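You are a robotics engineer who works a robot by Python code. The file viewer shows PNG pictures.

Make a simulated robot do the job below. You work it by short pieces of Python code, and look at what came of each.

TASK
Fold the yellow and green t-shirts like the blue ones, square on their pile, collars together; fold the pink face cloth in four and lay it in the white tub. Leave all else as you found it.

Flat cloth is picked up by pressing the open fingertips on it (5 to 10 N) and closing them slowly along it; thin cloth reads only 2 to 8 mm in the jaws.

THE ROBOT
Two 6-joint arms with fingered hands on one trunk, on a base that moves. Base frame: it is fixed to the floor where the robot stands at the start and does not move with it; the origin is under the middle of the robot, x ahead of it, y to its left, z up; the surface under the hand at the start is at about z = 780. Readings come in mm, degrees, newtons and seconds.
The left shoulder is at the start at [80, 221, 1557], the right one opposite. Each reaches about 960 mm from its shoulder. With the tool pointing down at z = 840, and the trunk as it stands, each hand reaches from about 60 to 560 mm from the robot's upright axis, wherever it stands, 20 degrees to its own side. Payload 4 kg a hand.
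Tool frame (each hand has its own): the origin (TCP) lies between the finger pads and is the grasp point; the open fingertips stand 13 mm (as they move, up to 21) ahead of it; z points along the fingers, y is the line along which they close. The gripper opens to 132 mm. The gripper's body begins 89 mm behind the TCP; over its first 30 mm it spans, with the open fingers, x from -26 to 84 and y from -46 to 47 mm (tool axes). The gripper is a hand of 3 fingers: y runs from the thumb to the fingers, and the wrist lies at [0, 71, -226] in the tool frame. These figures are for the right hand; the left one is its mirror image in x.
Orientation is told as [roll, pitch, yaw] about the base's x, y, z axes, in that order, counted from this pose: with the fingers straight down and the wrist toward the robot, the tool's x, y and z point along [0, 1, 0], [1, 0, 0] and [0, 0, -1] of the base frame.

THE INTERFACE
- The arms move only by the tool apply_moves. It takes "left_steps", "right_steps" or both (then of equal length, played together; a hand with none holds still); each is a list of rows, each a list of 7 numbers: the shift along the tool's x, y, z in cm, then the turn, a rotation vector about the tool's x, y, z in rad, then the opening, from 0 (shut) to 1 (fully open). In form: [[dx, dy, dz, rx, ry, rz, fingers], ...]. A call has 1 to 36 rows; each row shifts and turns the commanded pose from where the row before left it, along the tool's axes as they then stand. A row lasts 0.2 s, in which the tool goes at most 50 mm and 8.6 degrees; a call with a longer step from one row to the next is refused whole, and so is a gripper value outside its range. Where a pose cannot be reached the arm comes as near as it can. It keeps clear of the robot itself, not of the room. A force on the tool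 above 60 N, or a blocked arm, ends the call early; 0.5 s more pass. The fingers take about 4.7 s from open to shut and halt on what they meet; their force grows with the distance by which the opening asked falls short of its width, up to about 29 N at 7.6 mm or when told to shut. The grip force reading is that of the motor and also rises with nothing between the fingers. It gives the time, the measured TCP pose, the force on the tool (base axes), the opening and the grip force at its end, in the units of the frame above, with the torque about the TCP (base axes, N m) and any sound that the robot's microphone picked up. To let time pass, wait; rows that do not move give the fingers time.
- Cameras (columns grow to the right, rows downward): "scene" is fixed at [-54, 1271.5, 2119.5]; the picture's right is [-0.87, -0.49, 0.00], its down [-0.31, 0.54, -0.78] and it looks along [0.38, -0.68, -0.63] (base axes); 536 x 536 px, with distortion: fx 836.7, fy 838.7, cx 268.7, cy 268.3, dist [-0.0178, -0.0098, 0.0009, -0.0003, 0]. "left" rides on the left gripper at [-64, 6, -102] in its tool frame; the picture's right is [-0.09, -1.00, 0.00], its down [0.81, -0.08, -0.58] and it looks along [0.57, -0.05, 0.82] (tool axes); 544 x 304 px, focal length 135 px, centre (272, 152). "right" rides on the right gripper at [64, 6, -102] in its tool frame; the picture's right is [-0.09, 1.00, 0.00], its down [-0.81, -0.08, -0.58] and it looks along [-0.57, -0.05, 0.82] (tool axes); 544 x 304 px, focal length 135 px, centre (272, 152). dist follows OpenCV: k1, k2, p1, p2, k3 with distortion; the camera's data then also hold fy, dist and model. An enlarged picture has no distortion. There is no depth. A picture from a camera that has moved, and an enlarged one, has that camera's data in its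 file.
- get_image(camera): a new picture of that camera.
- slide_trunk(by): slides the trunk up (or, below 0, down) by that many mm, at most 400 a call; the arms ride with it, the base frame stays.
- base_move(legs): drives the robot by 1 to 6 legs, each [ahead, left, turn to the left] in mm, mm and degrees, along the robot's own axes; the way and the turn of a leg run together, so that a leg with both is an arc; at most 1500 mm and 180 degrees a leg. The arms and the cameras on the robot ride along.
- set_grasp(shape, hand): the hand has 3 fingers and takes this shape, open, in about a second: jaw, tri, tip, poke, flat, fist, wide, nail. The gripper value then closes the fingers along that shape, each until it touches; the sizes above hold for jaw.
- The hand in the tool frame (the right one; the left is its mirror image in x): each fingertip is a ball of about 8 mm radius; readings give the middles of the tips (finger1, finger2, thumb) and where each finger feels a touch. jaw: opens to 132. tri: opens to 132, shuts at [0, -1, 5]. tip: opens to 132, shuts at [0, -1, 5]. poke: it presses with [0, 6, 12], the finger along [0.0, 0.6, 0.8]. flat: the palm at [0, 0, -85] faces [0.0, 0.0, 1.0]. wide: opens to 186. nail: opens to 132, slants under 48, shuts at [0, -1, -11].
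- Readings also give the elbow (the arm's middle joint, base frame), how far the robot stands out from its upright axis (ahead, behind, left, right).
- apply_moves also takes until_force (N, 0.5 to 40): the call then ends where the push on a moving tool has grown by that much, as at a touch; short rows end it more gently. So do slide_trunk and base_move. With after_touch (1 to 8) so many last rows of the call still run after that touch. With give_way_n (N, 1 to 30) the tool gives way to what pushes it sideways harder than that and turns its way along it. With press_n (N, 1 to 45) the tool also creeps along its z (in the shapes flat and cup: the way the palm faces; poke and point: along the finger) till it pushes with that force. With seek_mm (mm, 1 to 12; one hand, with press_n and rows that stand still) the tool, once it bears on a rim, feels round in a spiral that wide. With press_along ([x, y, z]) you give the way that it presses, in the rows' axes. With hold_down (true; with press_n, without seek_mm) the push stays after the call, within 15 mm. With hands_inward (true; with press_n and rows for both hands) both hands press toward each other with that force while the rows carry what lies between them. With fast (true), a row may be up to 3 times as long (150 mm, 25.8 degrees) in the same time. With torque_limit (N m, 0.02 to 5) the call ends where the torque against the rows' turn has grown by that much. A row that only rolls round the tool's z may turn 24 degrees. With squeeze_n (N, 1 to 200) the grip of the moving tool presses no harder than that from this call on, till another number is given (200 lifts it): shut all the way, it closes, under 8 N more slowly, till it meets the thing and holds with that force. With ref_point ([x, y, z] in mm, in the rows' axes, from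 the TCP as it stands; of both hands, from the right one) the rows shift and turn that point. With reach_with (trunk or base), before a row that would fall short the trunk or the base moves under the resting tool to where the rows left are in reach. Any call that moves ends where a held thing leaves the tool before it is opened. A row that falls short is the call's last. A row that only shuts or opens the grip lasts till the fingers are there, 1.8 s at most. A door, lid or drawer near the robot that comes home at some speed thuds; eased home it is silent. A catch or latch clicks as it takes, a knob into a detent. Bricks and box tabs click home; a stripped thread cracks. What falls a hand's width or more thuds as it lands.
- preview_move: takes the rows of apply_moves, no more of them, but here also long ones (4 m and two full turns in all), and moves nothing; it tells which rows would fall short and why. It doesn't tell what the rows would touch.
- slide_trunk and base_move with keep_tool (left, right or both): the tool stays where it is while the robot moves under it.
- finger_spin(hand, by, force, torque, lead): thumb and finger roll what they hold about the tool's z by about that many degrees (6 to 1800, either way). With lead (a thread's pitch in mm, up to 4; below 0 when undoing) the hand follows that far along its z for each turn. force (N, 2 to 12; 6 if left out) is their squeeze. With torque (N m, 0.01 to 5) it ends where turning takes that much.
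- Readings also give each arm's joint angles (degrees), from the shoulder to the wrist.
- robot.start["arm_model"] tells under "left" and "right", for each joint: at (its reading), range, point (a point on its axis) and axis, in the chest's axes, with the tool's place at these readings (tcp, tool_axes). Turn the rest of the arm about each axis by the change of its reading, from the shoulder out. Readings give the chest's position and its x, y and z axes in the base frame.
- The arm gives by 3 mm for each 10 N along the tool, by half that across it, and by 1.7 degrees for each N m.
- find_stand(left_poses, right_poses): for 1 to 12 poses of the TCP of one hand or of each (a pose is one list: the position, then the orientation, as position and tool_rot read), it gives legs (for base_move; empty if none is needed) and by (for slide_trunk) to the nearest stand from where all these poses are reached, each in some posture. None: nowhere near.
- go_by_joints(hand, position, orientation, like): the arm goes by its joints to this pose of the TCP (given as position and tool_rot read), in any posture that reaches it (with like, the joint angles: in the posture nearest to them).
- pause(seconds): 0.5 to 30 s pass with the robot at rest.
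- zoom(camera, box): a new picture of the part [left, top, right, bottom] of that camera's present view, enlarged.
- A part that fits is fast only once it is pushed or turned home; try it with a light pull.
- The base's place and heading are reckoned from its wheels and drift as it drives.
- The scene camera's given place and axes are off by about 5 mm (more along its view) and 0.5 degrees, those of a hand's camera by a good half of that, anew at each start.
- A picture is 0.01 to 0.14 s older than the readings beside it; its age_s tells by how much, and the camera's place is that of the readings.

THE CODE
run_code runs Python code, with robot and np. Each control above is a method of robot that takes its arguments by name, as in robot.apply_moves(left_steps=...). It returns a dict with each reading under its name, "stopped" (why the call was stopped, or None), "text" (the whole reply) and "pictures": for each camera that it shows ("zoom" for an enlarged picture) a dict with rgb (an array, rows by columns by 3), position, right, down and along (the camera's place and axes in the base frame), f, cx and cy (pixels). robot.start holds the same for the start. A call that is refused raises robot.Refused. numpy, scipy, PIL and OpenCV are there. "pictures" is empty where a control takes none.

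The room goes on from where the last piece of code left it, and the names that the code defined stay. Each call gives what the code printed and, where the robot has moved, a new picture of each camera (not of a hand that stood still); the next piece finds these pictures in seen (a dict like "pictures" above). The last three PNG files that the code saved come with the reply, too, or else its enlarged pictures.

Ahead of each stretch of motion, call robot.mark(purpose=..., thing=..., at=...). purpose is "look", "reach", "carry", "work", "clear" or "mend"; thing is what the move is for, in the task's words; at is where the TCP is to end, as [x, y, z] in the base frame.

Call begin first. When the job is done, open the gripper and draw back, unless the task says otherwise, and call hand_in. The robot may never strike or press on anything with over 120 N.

Request:
begin()

```text
The code runs in /workdir/runs/start0.
time_s: 0.0
left_position: [483.4, 221.3, 945.1]
left_tool_rot: [0.0, -28.7, 0.0]
left_wrist_force: [0.0, 0.0, 0.0]
left_moment: [0.0, 0.0, 0.0]
left_finger_gap: 132.0
left_gripper_force: 0.1
left_shape: jaw
left_fingertips: [[-12.1, 74.6, 5.3], [11.3, 73.8, 6.1], [0.4, -74.5, 3.6]]
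left_joint angles: [0.0, -4.2, 0.0, 100.3, 0.0, -107.2, 0.0]
left_elbow: [90.0, 221.0, 1180.0]
right_position: [583.9, -92.0, 942.7]
right_tool_rot: [0.0, 0.1, 0.0]
right_wrist_force: [0.0, 0.0, 0.0]
right_moment: [0.0, 0.0, 0.0]
right_finger_gap: 132.0
right_gripper_force: 0.0
right_shape: jaw
right_fingertips: [[11.6, 74.0, 4.7], [-11.9, 74.1, 4.7], [-0.2, -75.1, 3.7]]
right_joint angles: [-12.7, 38.3, 0.0, 38.3, 9.0, -115.6, 13.7]
right_elbow: [336.0, -163.0, 1286.0]
trunk travel left (down, up): [-809.0, 31.0]
robot x, y, heading: [1.0, -1.5, 0.2]
stands out: [720.0, 290.0, 290.0, 310.0]
chest position: [4.0, 0.6, 1556.6]
chest axes: [[1.0, 0.0, -0.0026], [0.0, 1.0, -0.0004], [0.0026, 0.0004, 1.0]]
at 0 s; pictures: scene, right, left
```

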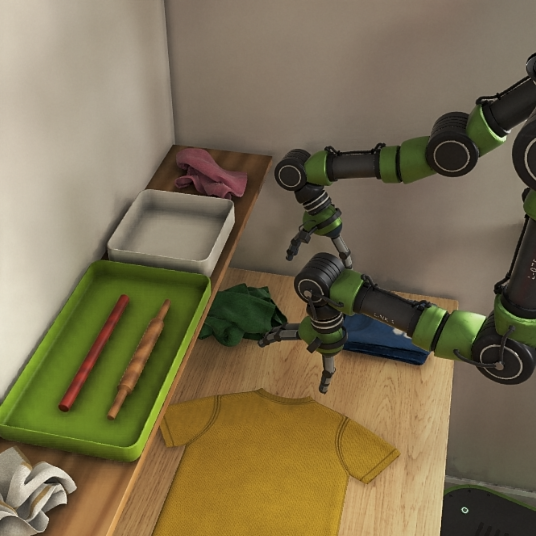

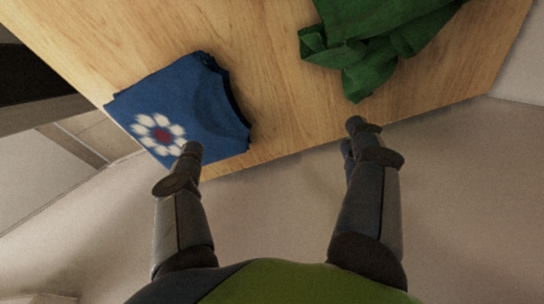

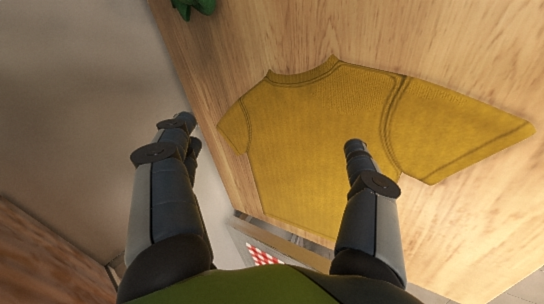

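```python
import json
s=robot.start
for k,v in s.items():
    if k not in('pictures','text'): print(k, v)
for c,p in s['pictures'].items():
    print(c,{k:(v if k!='rgb' else v.shape) for k,v in p.items()})
from PIL import Image
def sv(p,name,scale=1):
    im=Image.fromarray(p['rgb'] if isinstance(p,dict) else p)
    if scale!=1: im=im.resize((int(im.width*scale),int(im.height*scale)),Image.LANCZOS)
    im.save(name)
sv(s['pictures']['scene'],'a.png',2)
sv(s['pictures']['right'],'b.png',2.5)
sv(s['pictures']['left'],'c.png',2.5)
```

```text
stopped None
time_s 0.0
left_position [483.4, 221.3, 945.1]
left_tool_rot [0.0, -28.7, 0.0]
left_wrist_force [0.0, 0.0, 0.0]
left_moment [0.0, 0.0, 0.0]
left_finger_gap 132.0
left_gripper_force 0.1
left_shape jaw
left_fingertips [[-12.1, 74.6, 5.3], [11.3, 73.8, 6.1], [0.4, -74.5, 3.6]]
left_joint angles [0.0, -4.2, 0.0, 100.3, 0.0, -107.2, 0.0]
left_elbow [90.0, 221.0, 1180.0]
right_position [583.9, -92.0, 942.7]
right_tool_rot [0.0, 0.1, 0.0]
right_wrist_force [0.0, 0.0, 0.0]
right_moment [0.0, 0.0, 0.0]
right_finger_gap 132.0
right_gripper_force 0.0
right_shape jaw
right_fingertips [[11.6, 74.0, 4.7], [-11.9, 74.1, 4.7], [-0.2, -75.1, 3.7]]
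right_joint angles [-12.7, 38.3, 0.0, 38.3, 9.0, -115.6, 13.7]
right_elbow [336.0, -163.0, 1286.0]
trunk travel left (down, up) [-809.0, 31.0]
robot x, y, heading [1.0, -1.5, 0.2]
stands out [720.0, 290.0, 290.0, 310.0]
chest position [4.0, 0.6, 1556.6]
chest axes [[1.0, 0.0, -0.0026], [0.0, 1.0, -0.0004], [0.0026, 0.0004, 1.0]]
arm_model {'left': {'at': [0.01, -4.24, 0.0, 100.3, 0.0, -107.25, 0.01], 'range': [[-107.0, 107.0], [-66.0, 124.0], [0.0, 0.0], [2.0, 147.0], [-164.0, 164.0], [-115.0, 115.0], [-172.0, 172.0]], 'point': [[75.8, 220.2, 104.0], [76.0, 220.3, 0.4], [68.0, 220.3, -111.8], [87.1, 220.4, -376.3], [200.0, 220.4, -402.2], [431.2, 220.5, -377.1], [417.8, 220.5, -445.8]], 'axis': [[-0.0026, -0.0004, 1.0], [0.0002, -1.0, -0.0004], [0.0, 0.0, 0.0], [0.0002, -1.0, -0.0004], [-0.9941, -0.0001, -0.108], [0.0002, -1.0, -0.0004], [0.1916, -0.0004, 0.9815]], 'slides': [False, False, False, False, False, False, False], 'tcp': [478.6, 220.6, -608.7], 'tool_axes': [[-0.0004, 1.0, 0.0004], [0.875, 0.0001, 0.4841], [0.4841, 0.0006, -0.875]]}, 'right': {'at': [-12.66, 38.3, 0.0, 38.34, 8.97, -115.6, 13.66], 'range': [[-107.0, 107.0], [-66.0, 124.0], [0.0, 0.0], [2.0, 147.0], [-164.0, 164.0], [-115.0, 115.0], [-172.0, 172.0]], 'point': [[75.8, -221.4, 103.9], [76.0, -221.4, 0.3], [144.3, -206.1, -87.9], [332.5, -163.8, -269.9], [428.0, -142.4, -331.8], [648.9, -92.8, -385.0], [604.1, -92.8, -438.8]], 'axis': [[0.0026, 0.0004, -1.0], [0.2192, -0.9757, 0.0002], [0.0, 0.0, 0.0], [0.2192, -0.9757, 0.0002], [0.9499, 0.2133, -0.2286], [0.1817, -0.9716, -0.1516], [-0.6399, 0.0002, -0.7685]], 'slides': [False, False, False, False, False, False, False], 'tcp': [579.1, -92.7, -610.9], 'tool_axes': [[-0.0002, 1.0, 0.0005], [1.0, 0.0002, 0.0038], [0.0038, 0.0005, -1.0]]}}
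scene {'position': array([ -54. , 1271.5, 2119.5]), 'right': array([-0.8713, -0.4908,  0.    ]), 'down': array([-0.3069,  0.5449, -0.7803]), 'along': array([ 0.3829, -0.6799, -0.6254]), 'f': 836.7, 'cx': 268.7, 'cy': 268.3, 'fy': 838.7, 'dist': array([-0.0178, -0.0098,  0.0009, -0.0003,  0.    ]), 'model': 'radial', 'age_s': 0.098, 'rgb': (536, 536, 3)}
right {'position': array([ 589.9,  -27.5, 1044.2]), 'right': array([ 9.957e-01, -9.200e-02, -1.000e-04]), 'down': array([-0.0752, -0.8144,  0.5755]), 'along': array([-0.053 , -0.573 , -0.8178]), 'f': 134.7, 'cx': 272.0, 'cy': 152.0, 'age_s': 0.016, 'rgb': (304, 544, 3)}
left {'position': array([ 440.2,  157.2, 1036.3]), 'right': array([-0.8731, -0.0936, -0.4786]), 'down': array([-0.3436,  0.8145,  0.4675]), 'along': array([ 0.3461,  0.5725, -0.7432]), 'f': 134.7, 'cx': 272.0, 'cy': 152.0, 'age_s': 0.016, 'rgb': (304, 544, 3)}
at 0 s; pictures: a.png, b.png, c.png
```

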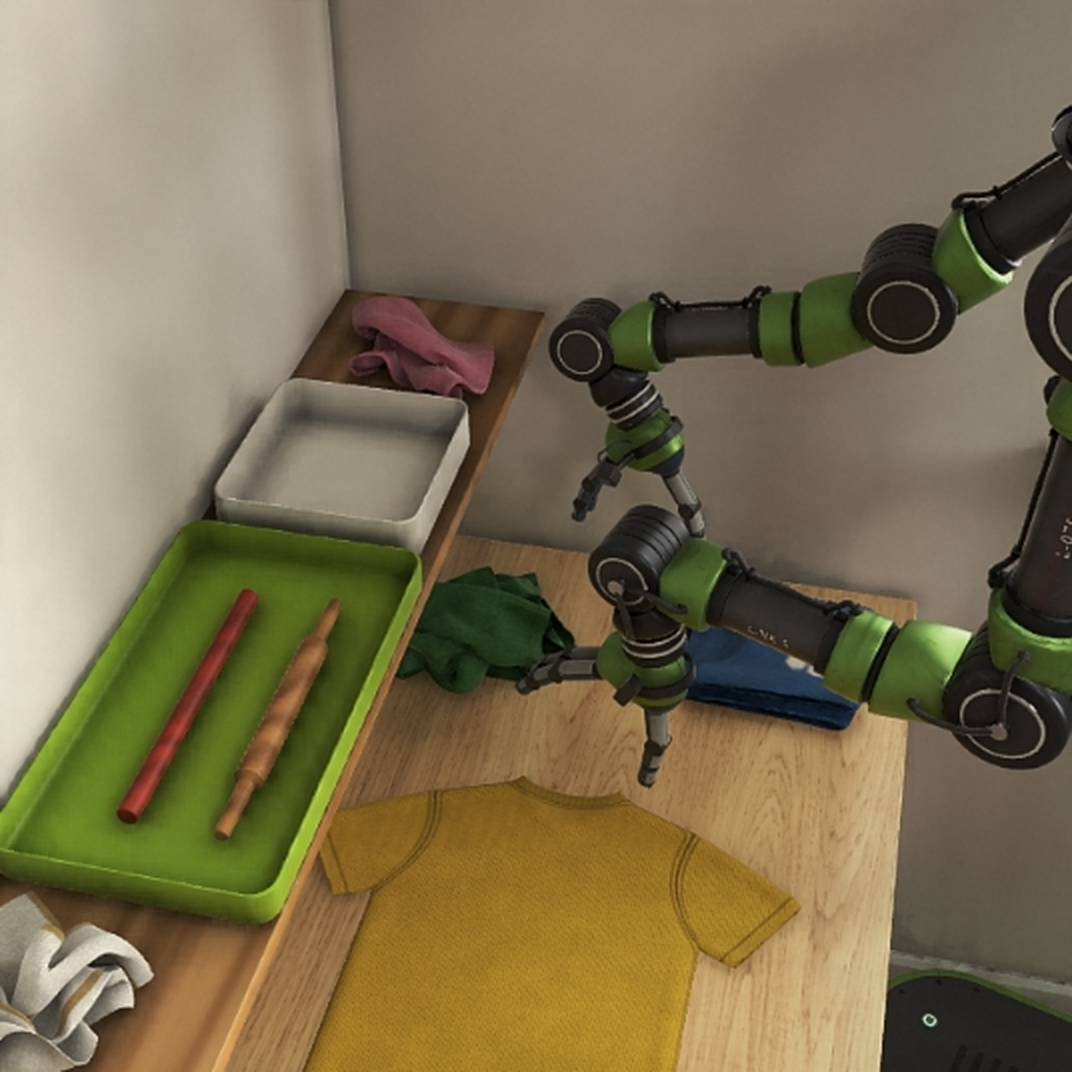

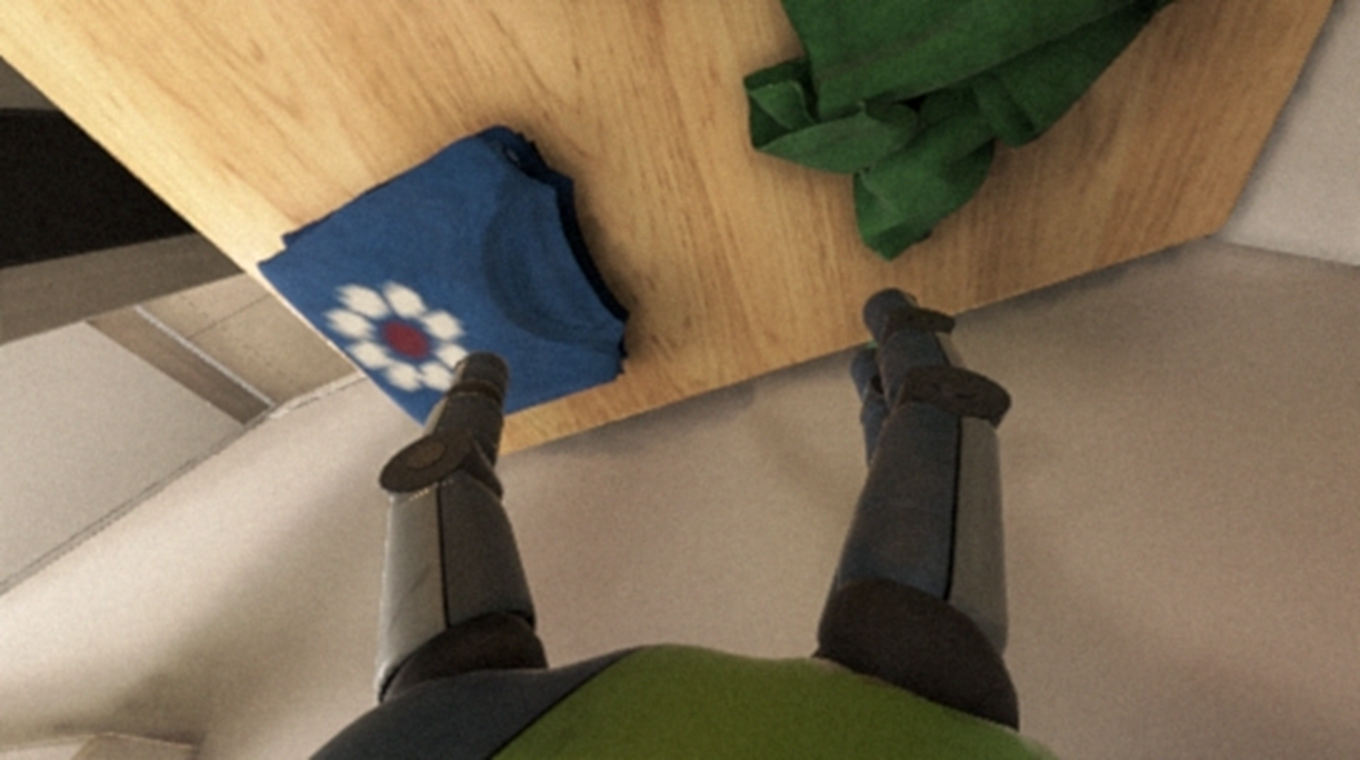

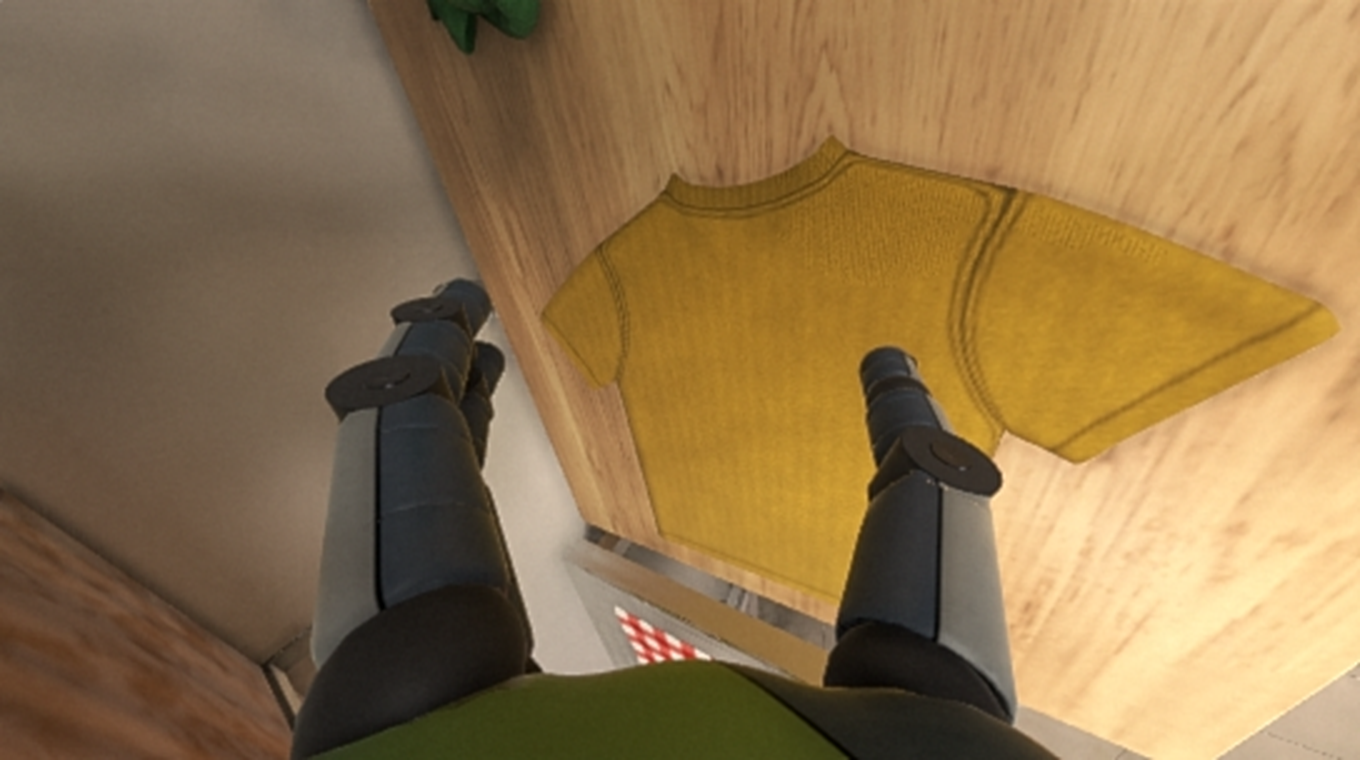

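```python
import cv2
from scipy.spatial.transform import Rotation as Rot
from PIL import ImageDraw
def proj(p,P):
    P=np.asarray(P,float); d=P-np.array(p['position'])
    z=d@np.array(p['along']); x=d@np.array(p['right'])/z; y=d@np.array(p['down'])/z
    if 'dist' in p and p['dist'] is not None:
        k1,k2,p1,p2,k3=p['dist']; r2=x*x+y*y; k=1+k1*r2+k2*r2*r2+k3*r2**3
        x,y=x*k+2*p1*x*y+p2*(r2+2*x*x), y*k+p1*(r2+2*y*y)+2*p2*x*y
    u=p['f']*x+p['cx']; v=p.get('fy',p['f'])*y+p['cy']
    u=np.where(z>0,u,-1e4); v=np.where(z>0,v,-1e4)
    return np.stack([u,v],-1)
def ray(p,u,v):
    x=(u-p['cx'])/p['f']; y=(v-p['cy'])/p.get('fy',p['f'])
    if 'dist' in p and p['dist'] is not None:
        x,y=cv2.undistortPoints(np.array([[[x,y]]],float),np.eye(3),np.array(p['dist']))[0,0]
    d=np.array(p['along'])+x*np.array(p['right'])+y*np.array(p['down'])
    return d/np.linalg.norm(d)
def hit(p,u,v,z=780):
    d=ray(p,u,v); o=np.array(p['position']); return o+d*(z-o[2])/d[2]
def tri(*obs):
    A=np.zeros((3,3));b=np.zeros(3)
    for p,u,v in obs:
        d=ray(p,u,v);M=np.eye(3)-np.outer(d,d);A+=M;b+=M@np.array(p['position'])
    X=np.linalg.solve(A,b)
    return X,[float(np.linalg.norm(np.cross(X-p['position'],ray(p,u,v)))) for p,u,v in obs]
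def ortho(p,name=None,z=780,xr=(200,1050),yr=(-600,900),sc=0.9,grid=100,marks=()):
    # picture: up=+x, left=+y
    xs=np.arange(xr[1],xr[0],-1/sc); ys=np.arange(yr[1],yr[0],-1/sc)
    X,Y=np.meshgrid(xs,ys,indexing='ij')
    uv=proj(p,np.stack([X,Y,np.full_like(X,z)],-1)).astype(np.float32)
    im=cv2.remap(np.ascontiguousarray(p['rgb']),uv[...,0],uv[...,1],cv2.INTER_CUBIC)
    I=Image.fromarray(im);D=ImageDraw.Draw(I,'RGBA')
    if grid:
        for x in range(int(np.ceil(xr[0]/grid))*grid,xr[1],grid):
            r=(xr[1]-x)*sc; D.line([(0,r),(I.width,r)],fill=(255,255,255,70)); D.text((2,r-11),str(x),fill=(0,255,255,255))
        for y in range(int(np.ceil(yr[0]/grid))*grid,yr[1],grid):
            c=(yr[1]-y)*sc; D.line([(c,0),(c,I.height)],fill=(255,255,255,70)); D.text((c+2,2),str(y),fill=(0,255,255,255))
    for m in marks:
        c=(yr[1]-m[1])*sc;r=(xr[1]-m[0])*sc;D.ellipse([c-3,r-3,c+3,r+3],outline=(255,0,0,255))
    if name: I.save(name)
    return I
P0=s['pictures']
ortho(P0['scene'],'a.png');ortho(P0['right'],'b.png');ortho(P0['left'],'c.png')
```

```text
at 0 s; pictures: a.png, b.png, c.png
```

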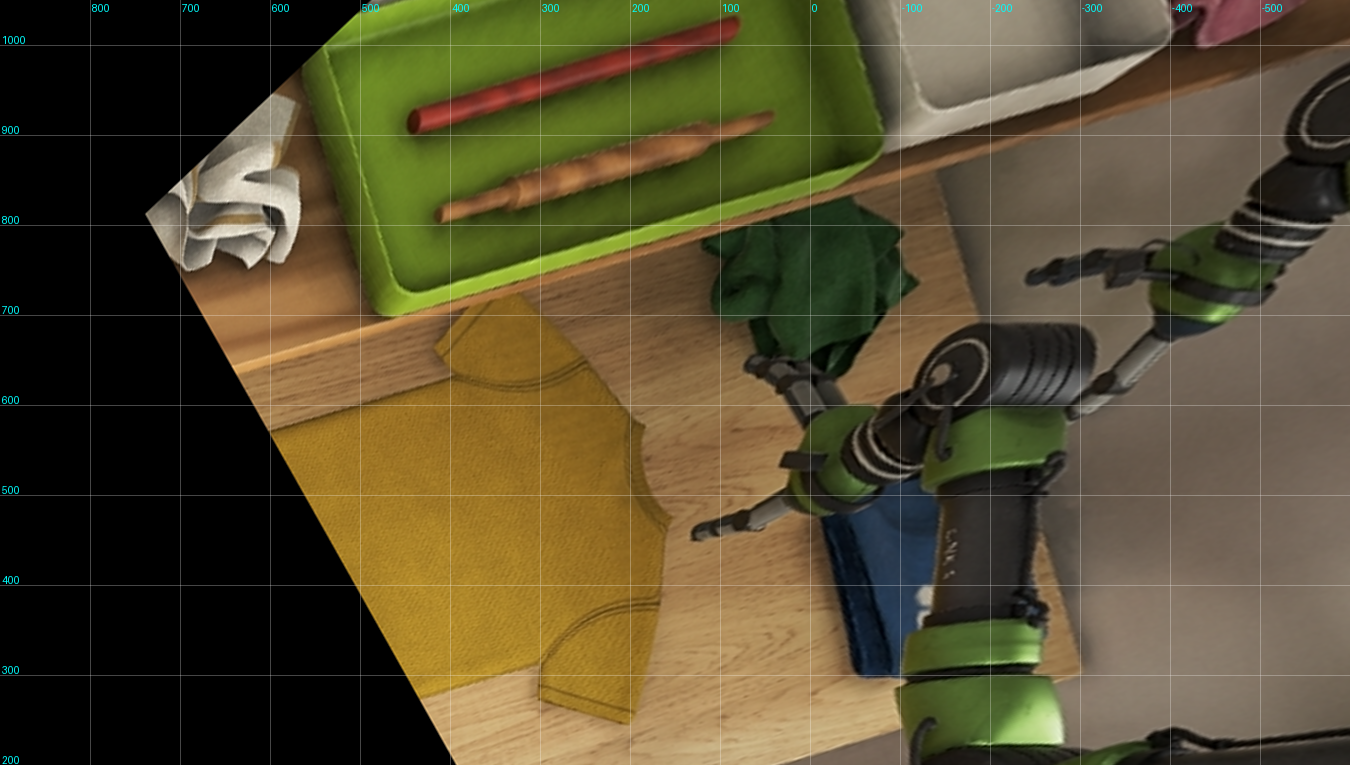

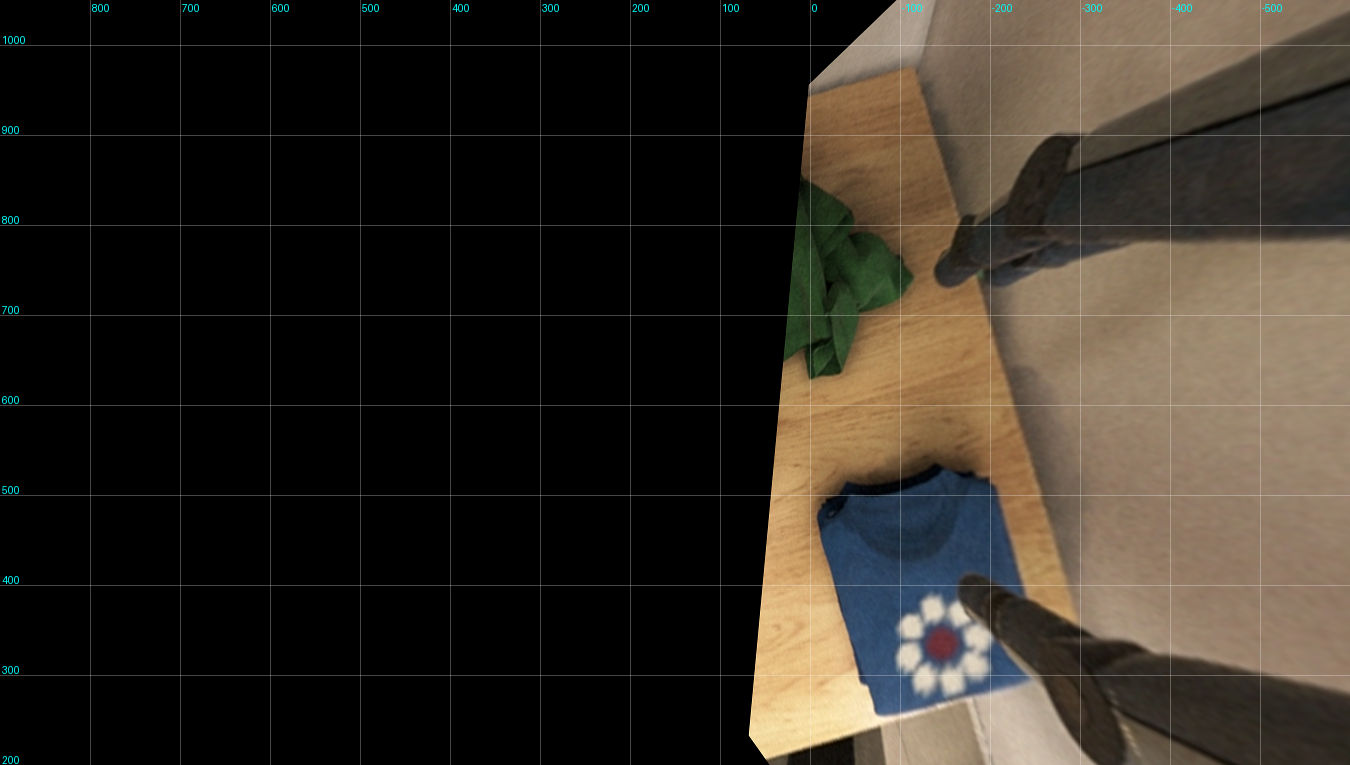

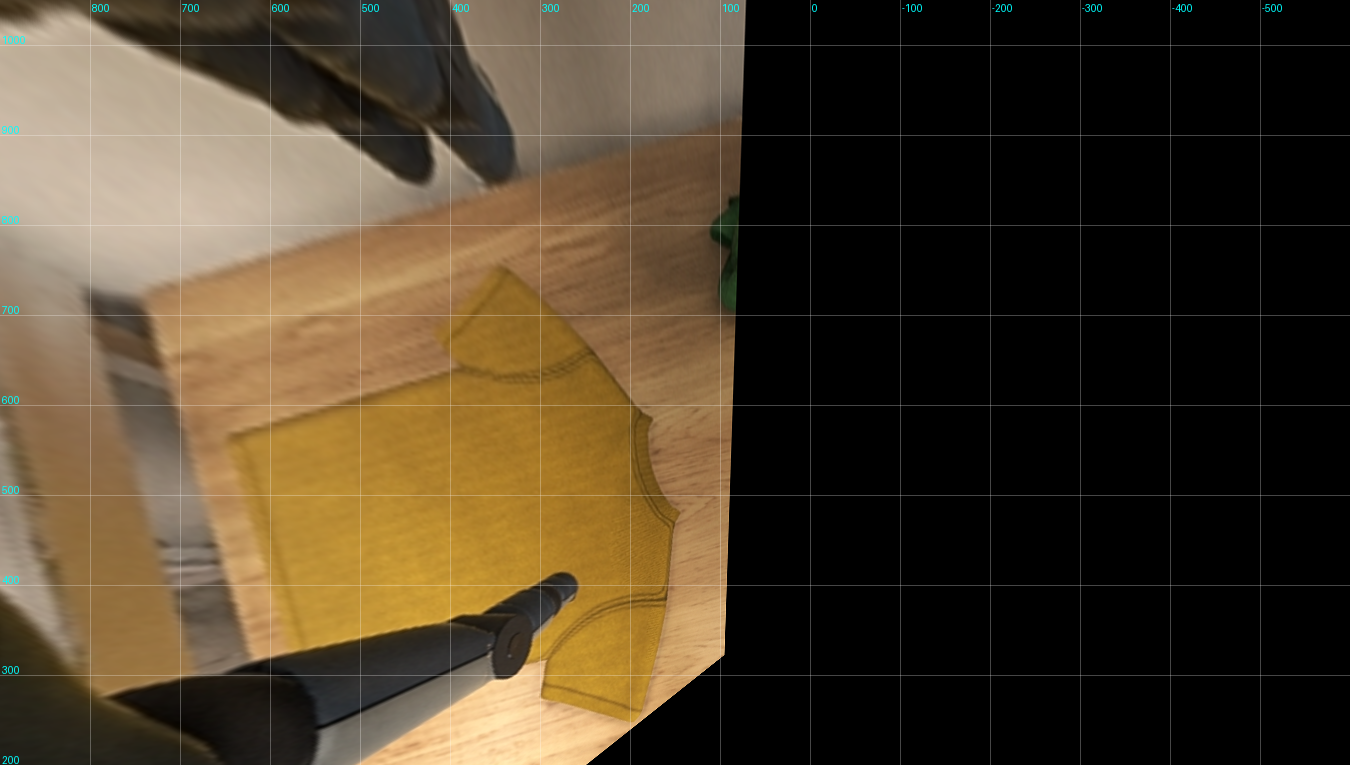

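```python
def Z(cam,box):
    return robot.zoom(camera=cam,box=list(map(int,box)))['pictures']['zoom']
z1=Z('right',[90,35,270,185]); z2=Z('scene',[320,290,460,390]); z3=Z('scene',[100,130,280,290])
print(z1['rgb'].shape,z2['rgb'].shape, {k:v for k,v in z1.items() if k!='rgb'})
```

```text
(304, 544, 3) (536, 536, 3) {'position': array([ 589.9,  -27.5, 1044.2]), 'right': array([ 9.957e-01, -9.200e-02, -1.000e-04]), 'down': array([-0.0752, -0.8144,  0.5755]), 'along': array([-0.053 , -0.573 , -0.8178]), 'f': 273.1, 'cx': 458.5, 'cy': 237.1, 'age_s': 0.016}
at 0 s; pictures: 002_zoom.png, 003_zoom.png, 004_zoom.png
```

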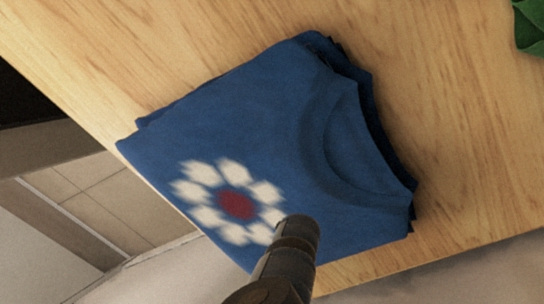

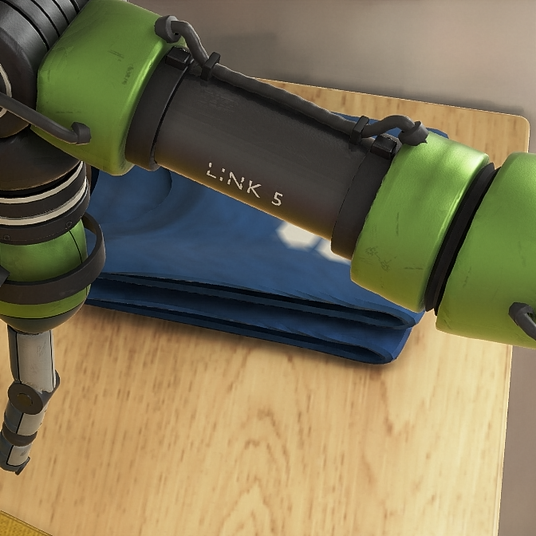

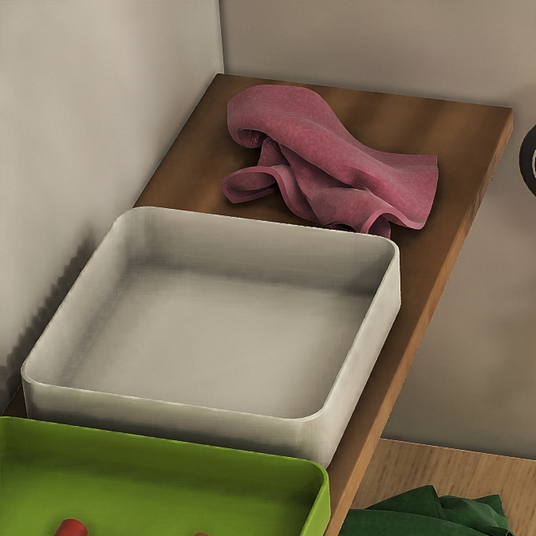

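```python
TH=np.radians(15.6)
U=np.array([np.cos(TH),np.sin(TH),0]);V=np.array([-np.sin(TH),np.cos(TH),0]);W=np.array([0,0,1.])
RT=np.stack([U,V,W],1)
def B(p): return np.asarray(p,float)@RT.T   # table->base
def T(p): return np.asarray(p,float)@RT    # base->table
def orthoT(ps,name=None,z=780,ur=(150,950),vr=(-420,620),sc=1.2,grid=50,marks=(),lines=()):
    if isinstance(ps,dict): ps=[ps]
    us=ur[1]-np.arange(int((ur[1]-ur[0])*sc))/sc; vs=vr[1]-np.arange(int((vr[1]-vr[0])*sc))/sc
    X,Y=np.meshgrid(us,vs,indexing='ij')
    P=B(np.stack([X,Y,np.full_like(X,z)],-1))
    im=np.zeros(X.shape+(3,),np.uint8)
    for p in ps:
        uv=proj(p,P).astype(np.float32); h,w=p['rgb'].shape[:2]
        m=(uv[...,0]>=0)&(uv[...,0]<=w-1)&(uv[...,1]>=0)&(uv[...,1]<=h-1)
        r=cv2.remap(np.ascontiguousarray(p['rgb']),uv[...,0],uv[...,1],cv2.INTER_CUBIC,borderMode=cv2.BORDER_REPLICATE)
        im[m]=r[m]
    I=Image.fromarray(im);D=ImageDraw.Draw(I,'RGBA')
    if grid:
        for x in range(int(np.ceil(ur[0]/grid))*grid,ur[1],grid):
            r=(ur[1]-x)*sc; D.line([(0,r),(I.width,r)],fill=(255,255,255,80 if x%100==0 else 35)); D.text((2,r-11),str(x),fill=(0,255,255,255))
        for y in range(int(np.ceil(vr[0]/grid))*grid,vr[1],grid):
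            c=(vr[1]-y)*sc; D.line([(c,0),(c,I.height)],fill=(255,255,255,80 if y%100==0 else 35)); D.text((c+2,2),str(y),fill=(0,255,255,255))
    f=lambda m:((vr[1]-m[1])*sc,(ur[1]-m[0])*sc)
    for m in marks:
        c,r=f(m);D.ellipse([c-3,r-3,c+3,r+3],outline=(255,0,0,255))
    for l in lines: D.line([f(m) for m in l],fill=(255,0,0,200))
    if name: I.save(name)
    return I
def mosaic(cam,box=None,n=(2,2)):
    if box is None: box=[0,0,536,536] if cam=='scene' else [0,0,544,304]
    out=[]
    xs=np.linspace(box[0],box[2],n[0]+1);ys=np.linspace(box[1],box[3],n[1]+1)
    for i in range(n[0]):
        for j in range(n[1]):
            out.append(Z(cam,[xs[i],ys[j],xs[i+1],ys[j+1]]))
    return out
S0=mosaic('scene',[100,250,480,536],(3,2)); L0=mosaic('left',None,(3,3)); R0=mosaic('right',None,(3,3))
orthoT([P0['scene']]+S0,'a.png');orthoT([P0['left']]+L0,'b.png');orthoT([P0['right']]+R0,'c.png')
```

```text
at 0 s; pictures: a.png, b.png, c.png
```

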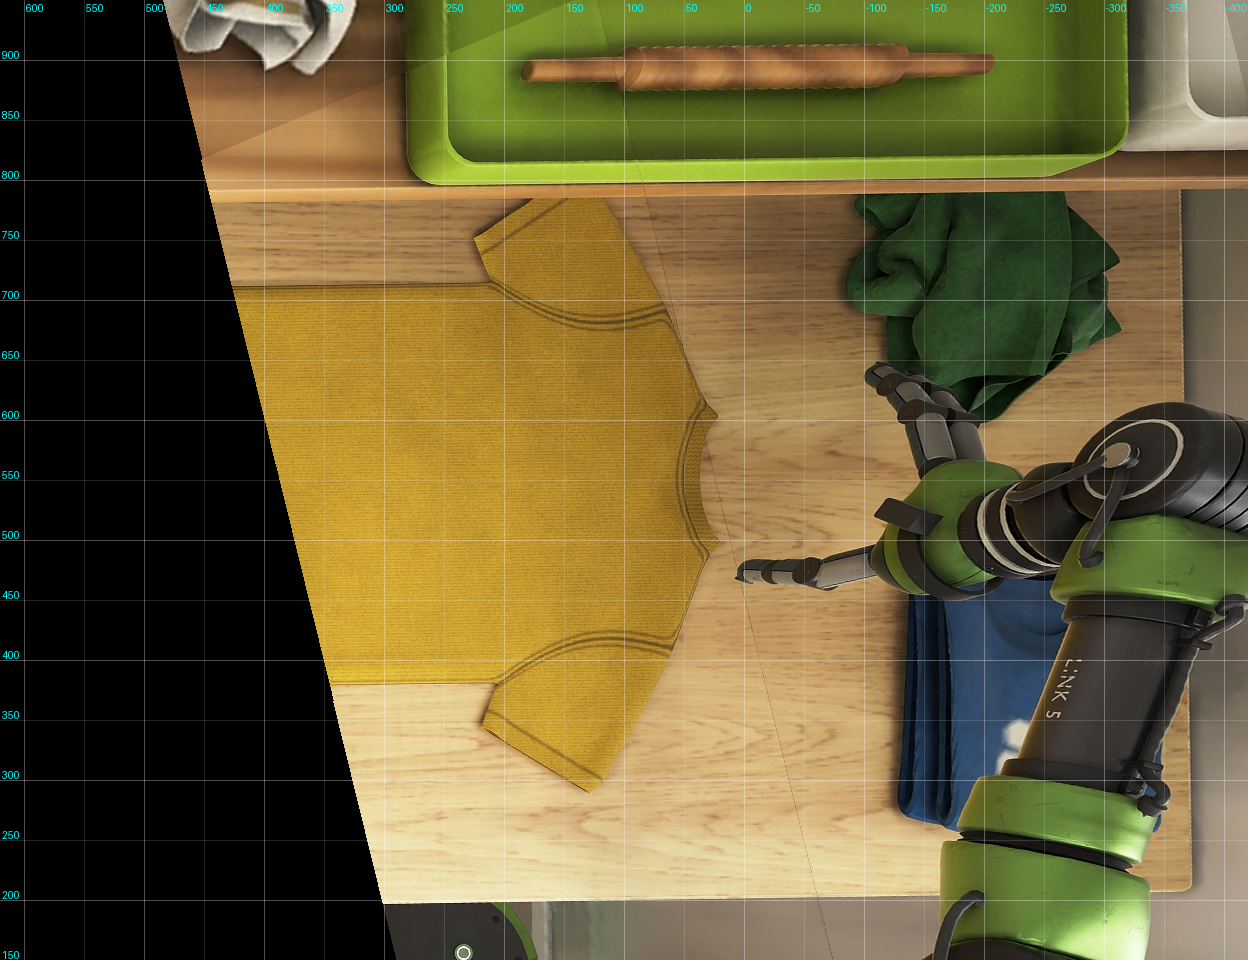

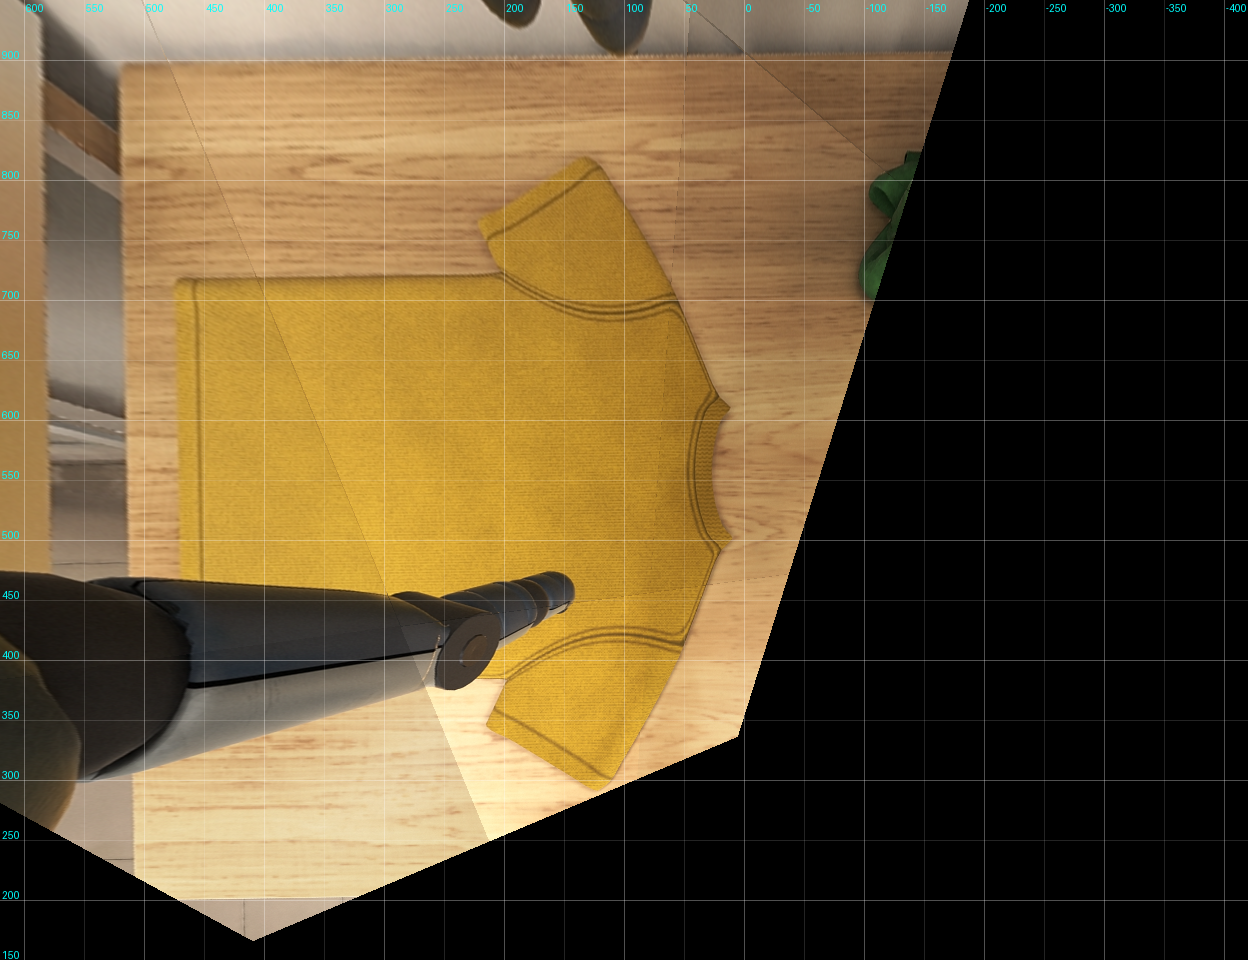

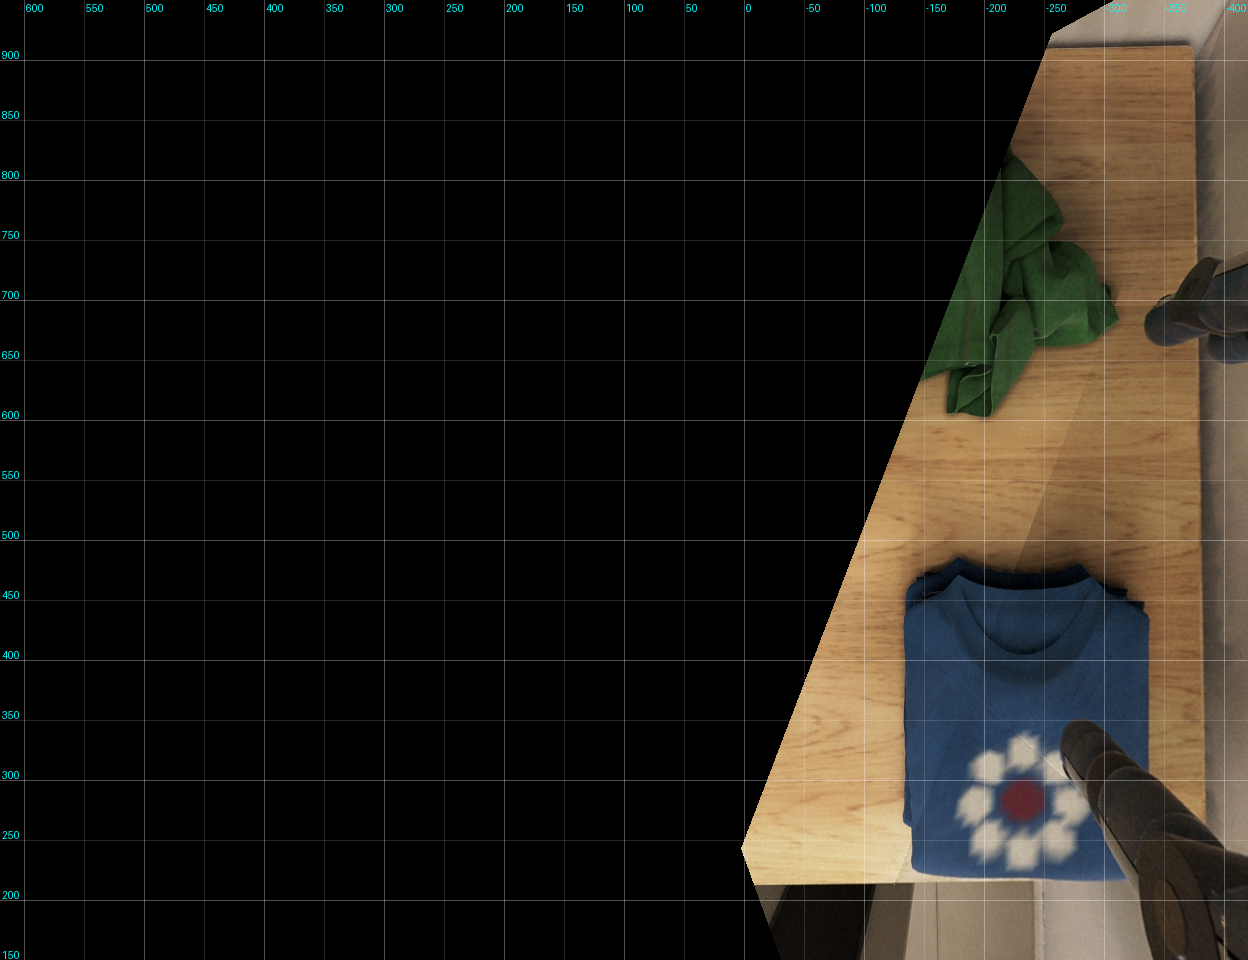

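```python
TH=np.radians(16.5)
U=np.array([np.cos(TH),np.sin(TH),0]);V=np.array([-np.sin(TH),np.cos(TH),0]);RT=np.stack([U,V,W],1)
def hitu(p,uu,vv,u0):
    d=T(ray(p,uu,vv));o=T(p['position']);return o+d*(u0-o[0])/d[0]
def hitv(p,uu,vv,v0):
    d=T(ray(p,uu,vv));o=T(p['position']);return o+d*(v0-o[1])/d[1]
print('cam',T(P0['scene']['position']))
for u0 in (905,915,925): print(u0,hitu(z3,220,73,u0))
for z in (1100,1130,1160,1190):
    print(z,'front corner',T(hit(z3,513,108,z)),'back',T(hit(z3,220,73,z)),'front edge',T(hit(P0['scene'],112,535,z)))
# shelf front edge as seen by left camera
sv(Z('left',[0,170,200,304]),'a.png',2)
sv(Z('left',[200,190,360,304]),'b.png',2)
orthoT([P0['right']]+R0,'c.png',z=815,ur=(180,520),vr=(-420,-80),sc=3,grid=20)
```

```text
cam [ 309.34924511 1234.4761215  2119.5       ]
905 [ 905.         -376.27818584 1124.58984012]
915 [ 915.         -403.3201109  1107.88692903]
925 [ 925.         -430.36203596 1091.18401794]
1100 front corner [ 678.32308694 -415.95017772 1100.        ] back [ 919.72188889 -416.08900744 1100.        ] front edge [ 673.88649333  622.43970286 1100.        ]
1130 front corner [ 667.46559282 -367.384421   1130.        ] back [ 901.76094792 -367.51916549 1130.        ] front edge [ 663.15955125  640.44960238 1130.        ]
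1160 front corner [ 656.6080987  -318.81866428 1160.        ] back [ 883.80000696 -318.94932354 1160.        ] front edge [ 652.43260917  658.4595019  1160.        ]
1190 front corner [ 645.75060458 -270.25290756 1190.        ] back [ 865.839066   -270.37948159 1190.        ] front edge [ 641.7056671   676.46940141 1190.        ]
at 0 s; pictures: a.png, b.png, c.png
```

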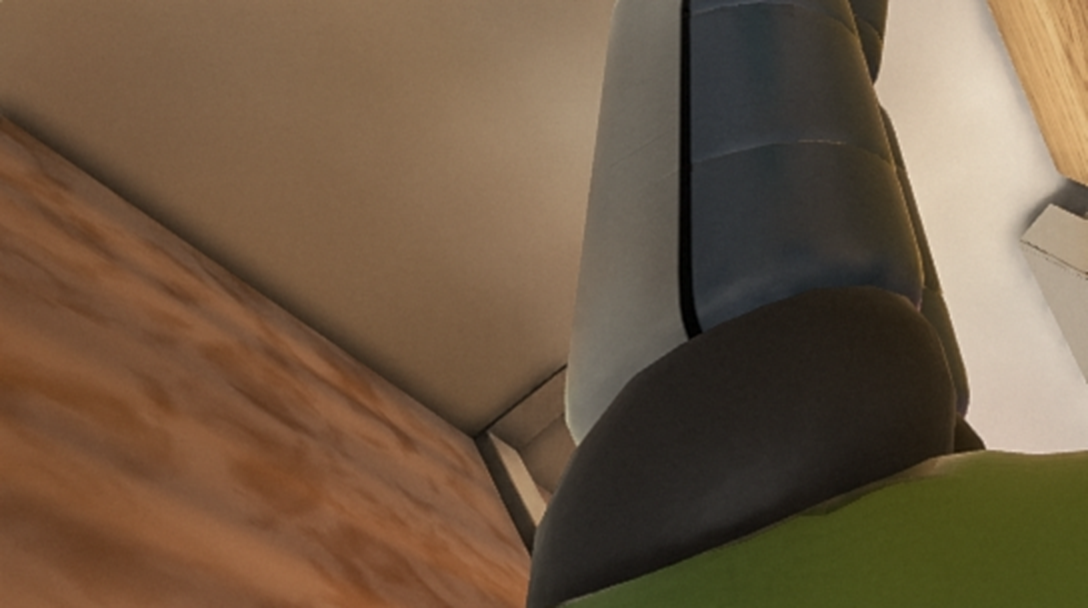

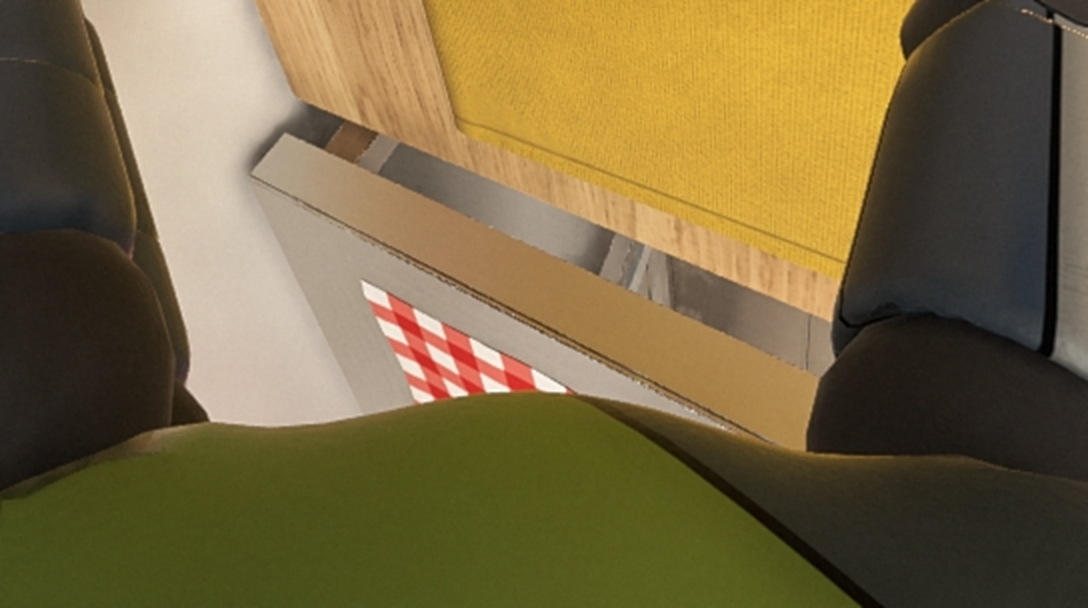

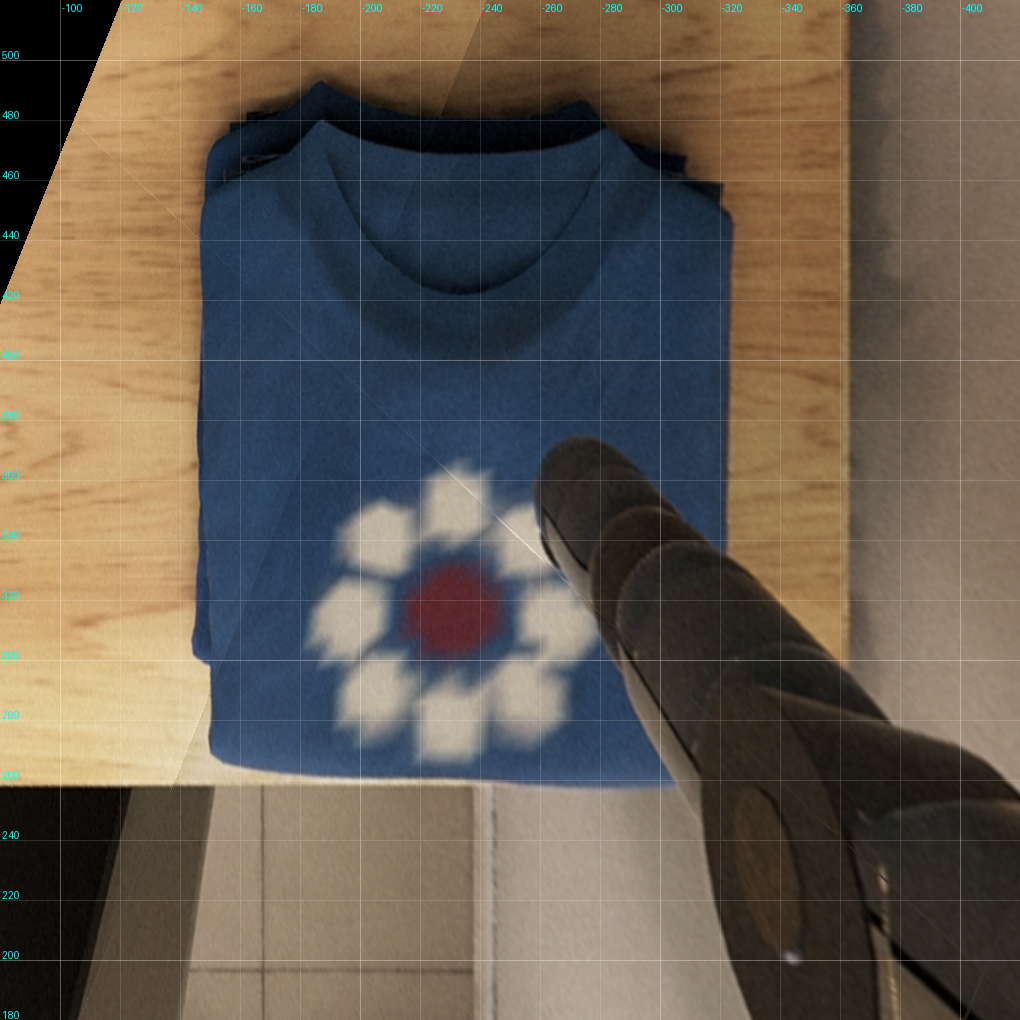

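```python
from scipy.optimize import least_squares
AM=s['arm_model']
JI=[0,1,3,4,5,6]
def rotax(a,th):
    a=np.asarray(a,float);a=a/np.linalg.norm(a);K=np.array([[0,-a[2],a[1]],[a[2],0,-a[0]],[-a[1],a[0],0]])
    return np.eye(3)+np.sin(th)*K+(1-np.cos(th))*K@K
def fk(h,q):
    m=AM[h];R=np.eye(3);t=np.zeros(3);pts=[];axs=[]
    for k,j in enumerate(JI):
        p=np.array(m['point'][j]);a=np.array(m['axis'][j]);pts.append(R@p+t);axs.append(R@a)
        Rj=rotax(a,np.radians(q[k]-m['at'][j]));t=R@(p-Rj@p)+t;R=R@Rj
    return R@np.array(m['tcp'])+t,R@np.array(m['tool_axes']).T,np.array(pts),np.array(axs)
LIM={h:np.array([AM[h]['range'][j] for j in JI]) for h in AM}
def ik(h,p,R,q0,it=60):
    q=np.array(q0,float)
    for i in range(it):
        pp,RR,pts,axs=fk(h,q)
        e=np.r_[p-pp,300*Rot.from_matrix(R@RR.T).as_rotvec()]
        if np.linalg.norm(e)<0.2:break
        J=np.r_[np.cross(axs,pp-pts).T,300*axs.T]
        dq=np.degrees(J.T@np.linalg.solve(J@J.T+25*np.eye(6),e))
        dq*=min(1,20/np.abs(dq).max())
        q=np.clip(q+dq,LIM[h][:,0],LIM[h][:,1])
    return q,np.linalg.norm(e)
R00=np.array([[0,1,0],[1,0,0],[0,0,-1.]]).T
def rpy2R(r): return Rot.from_euler('xyz',r,degrees=True).as_matrix()@R00
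def R2rpy(R): return Rot.from_matrix(R@R00.T).as_euler('xyz',degrees=True)
def Rz(a): return rotax([0,0,1],np.radians(a))
def Ry(a): return rotax([0,1,0],np.radians(a))
def Rx(a): return rotax([1,0,0],np.radians(a))
# orientation in table frame: yaw about vertical first, then lean: fwd (fingers point to +u), side (fingers point to +v)
def ori(yaw=0,fwd=0,side=0): return Rx(side)@Ry(-fwd)@Rz(yaw)@R00
def margin(h,q): return float(np.min(np.minimum(q-LIM[h][:,0],LIM[h][:,1]-q)))
def solve(h,pT,RTool,stand,q0=None):
    # stand=(u,v,heading rel. table,chest z)
    Rb=Rz(stand[2]);o=np.array([stand[0],stand[1],stand[3]])+Rb@np.array([3,0,0])
    p=Rb.T@(np.array(pT,float)-o);R=Rb.T@RTool
    best=None
    seeds=[q0] if q0 is not None else [[0,20,70,0,-80,0],[0,20,70,40,-80,90],[0,20,70,-40,-80,-90],[0,20,70,-40,-80,90],[0,20,70,40,-80,-90]]
    for sd in seeds:
        q,e=ik(h,p,R,sd)
        if best is None or e<best[1]-0.3: best=(q,e)
        if e<0.5:break
    q,e=best;pts=fk(h,q)[2]@Rb.T+o
    return q,e,pts
for cz in (1557,1400,1300):
  print('chest',cz)
  for yaw,fwd in ((0,0),(0,30),(90,0),(-90,0),(90,35),(-90,35),(150,0)):
    out=''
    for u in (320,400,500,600,700,790):
        q,e,pts=solve('right',[u,120,795],ori(yaw,fwd),(0,260,0,cz))
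        out+=f' {u}:'+(f'ok{margin("right",q):3.0f}' if e<1 else ' --- ')
    print(yaw,fwd,out)
```

```text
chest 1557
0 0  320:ok  8 400:ok 10 500: ---  600: ---  700: ---  790: --- 
0 30  320:ok 38 400:ok 36 500:ok 37 600:ok 26 700: ---  790: --- 
90 0  320:ok 23 400:ok 27 500:ok 35 600: ---  700: ---  790: --- 
-90 0  320:ok 43 400:ok 42 500:ok 45 600: ---  700: ---  790: --- 
90 35  320:ok 31 400:ok 40 500:ok 48 600:ok 26 700: ---  790: --- 
-90 35  320:ok 38 400:ok 48 500:ok 62 600:ok 39 700: ---  790: --- 
150 0  320:ok 47 400:ok 57 500:ok 59 600:ok 23 700: ---  790: --- 
chest 1400
0 0  320: ---  400: ---  500: ---  600:ok  0 700: ---  790: --- 
0 30  320:ok 13 400:ok 10 500:ok  9 600:ok 12 700:ok 23 790: --- 
90 0  320:ok  1 400:ok  4 500:ok 10 600:ok 18 700: ---  790: --- 
-90 0  320:ok 24 400:ok 22 500:ok 22 600:ok 27 700: ---  790: --- 
90 35  320:ok 14 400:ok 24 500:ok 31 600:ok 37 700:ok 44 790: --- 
-90 35  320:ok 26 400:ok 34 500:ok 45 600:ok 53 700:ok 57 790:ok 21
150 0  320:ok 29 400:ok 37 500:ok 44 600:ok 43 700:ok 46 790: --- 
chest 1300
0 0  320: ---  400: ---  500: ---  600: ---  700: ---  790: --- 
0 30  320: ---  400: ---  500: ---  600: ---  700:ok  5 790:ok 19
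90 0  320: ---  400: ---  500: ---  600:ok  5 700:ok 18 790: --- 
-90 0  320:ok 11 400:ok  9 500:ok 10 600:ok 14 700:ok 24 790: --- 
90 35  320:ok  3 400:ok 13 500:ok 20 600:ok 26 700:ok 32 790:ok 41
-90 35  320:ok 11 400:ok 17 500:ok 29 600:ok 41 700:ok 44 790:ok 51
150 0  320:ok 13 400:ok 22 500:ok 31 600:ok 35 700:ok 36 790:ok 22
at 0 s; pictures: none, as the robot has not moved
```

```python
a=Z('scene',[420,420,536,536]); b=Z('right',[0,20,170,210]); c=Z('left',[400,200,544,304])
sv(a,'a.png',1.5);sv(b,'b.png',2);sv(c,'c.png',2)
```

```text
at 0 s; pictures: a.png, b.png, c.png
```

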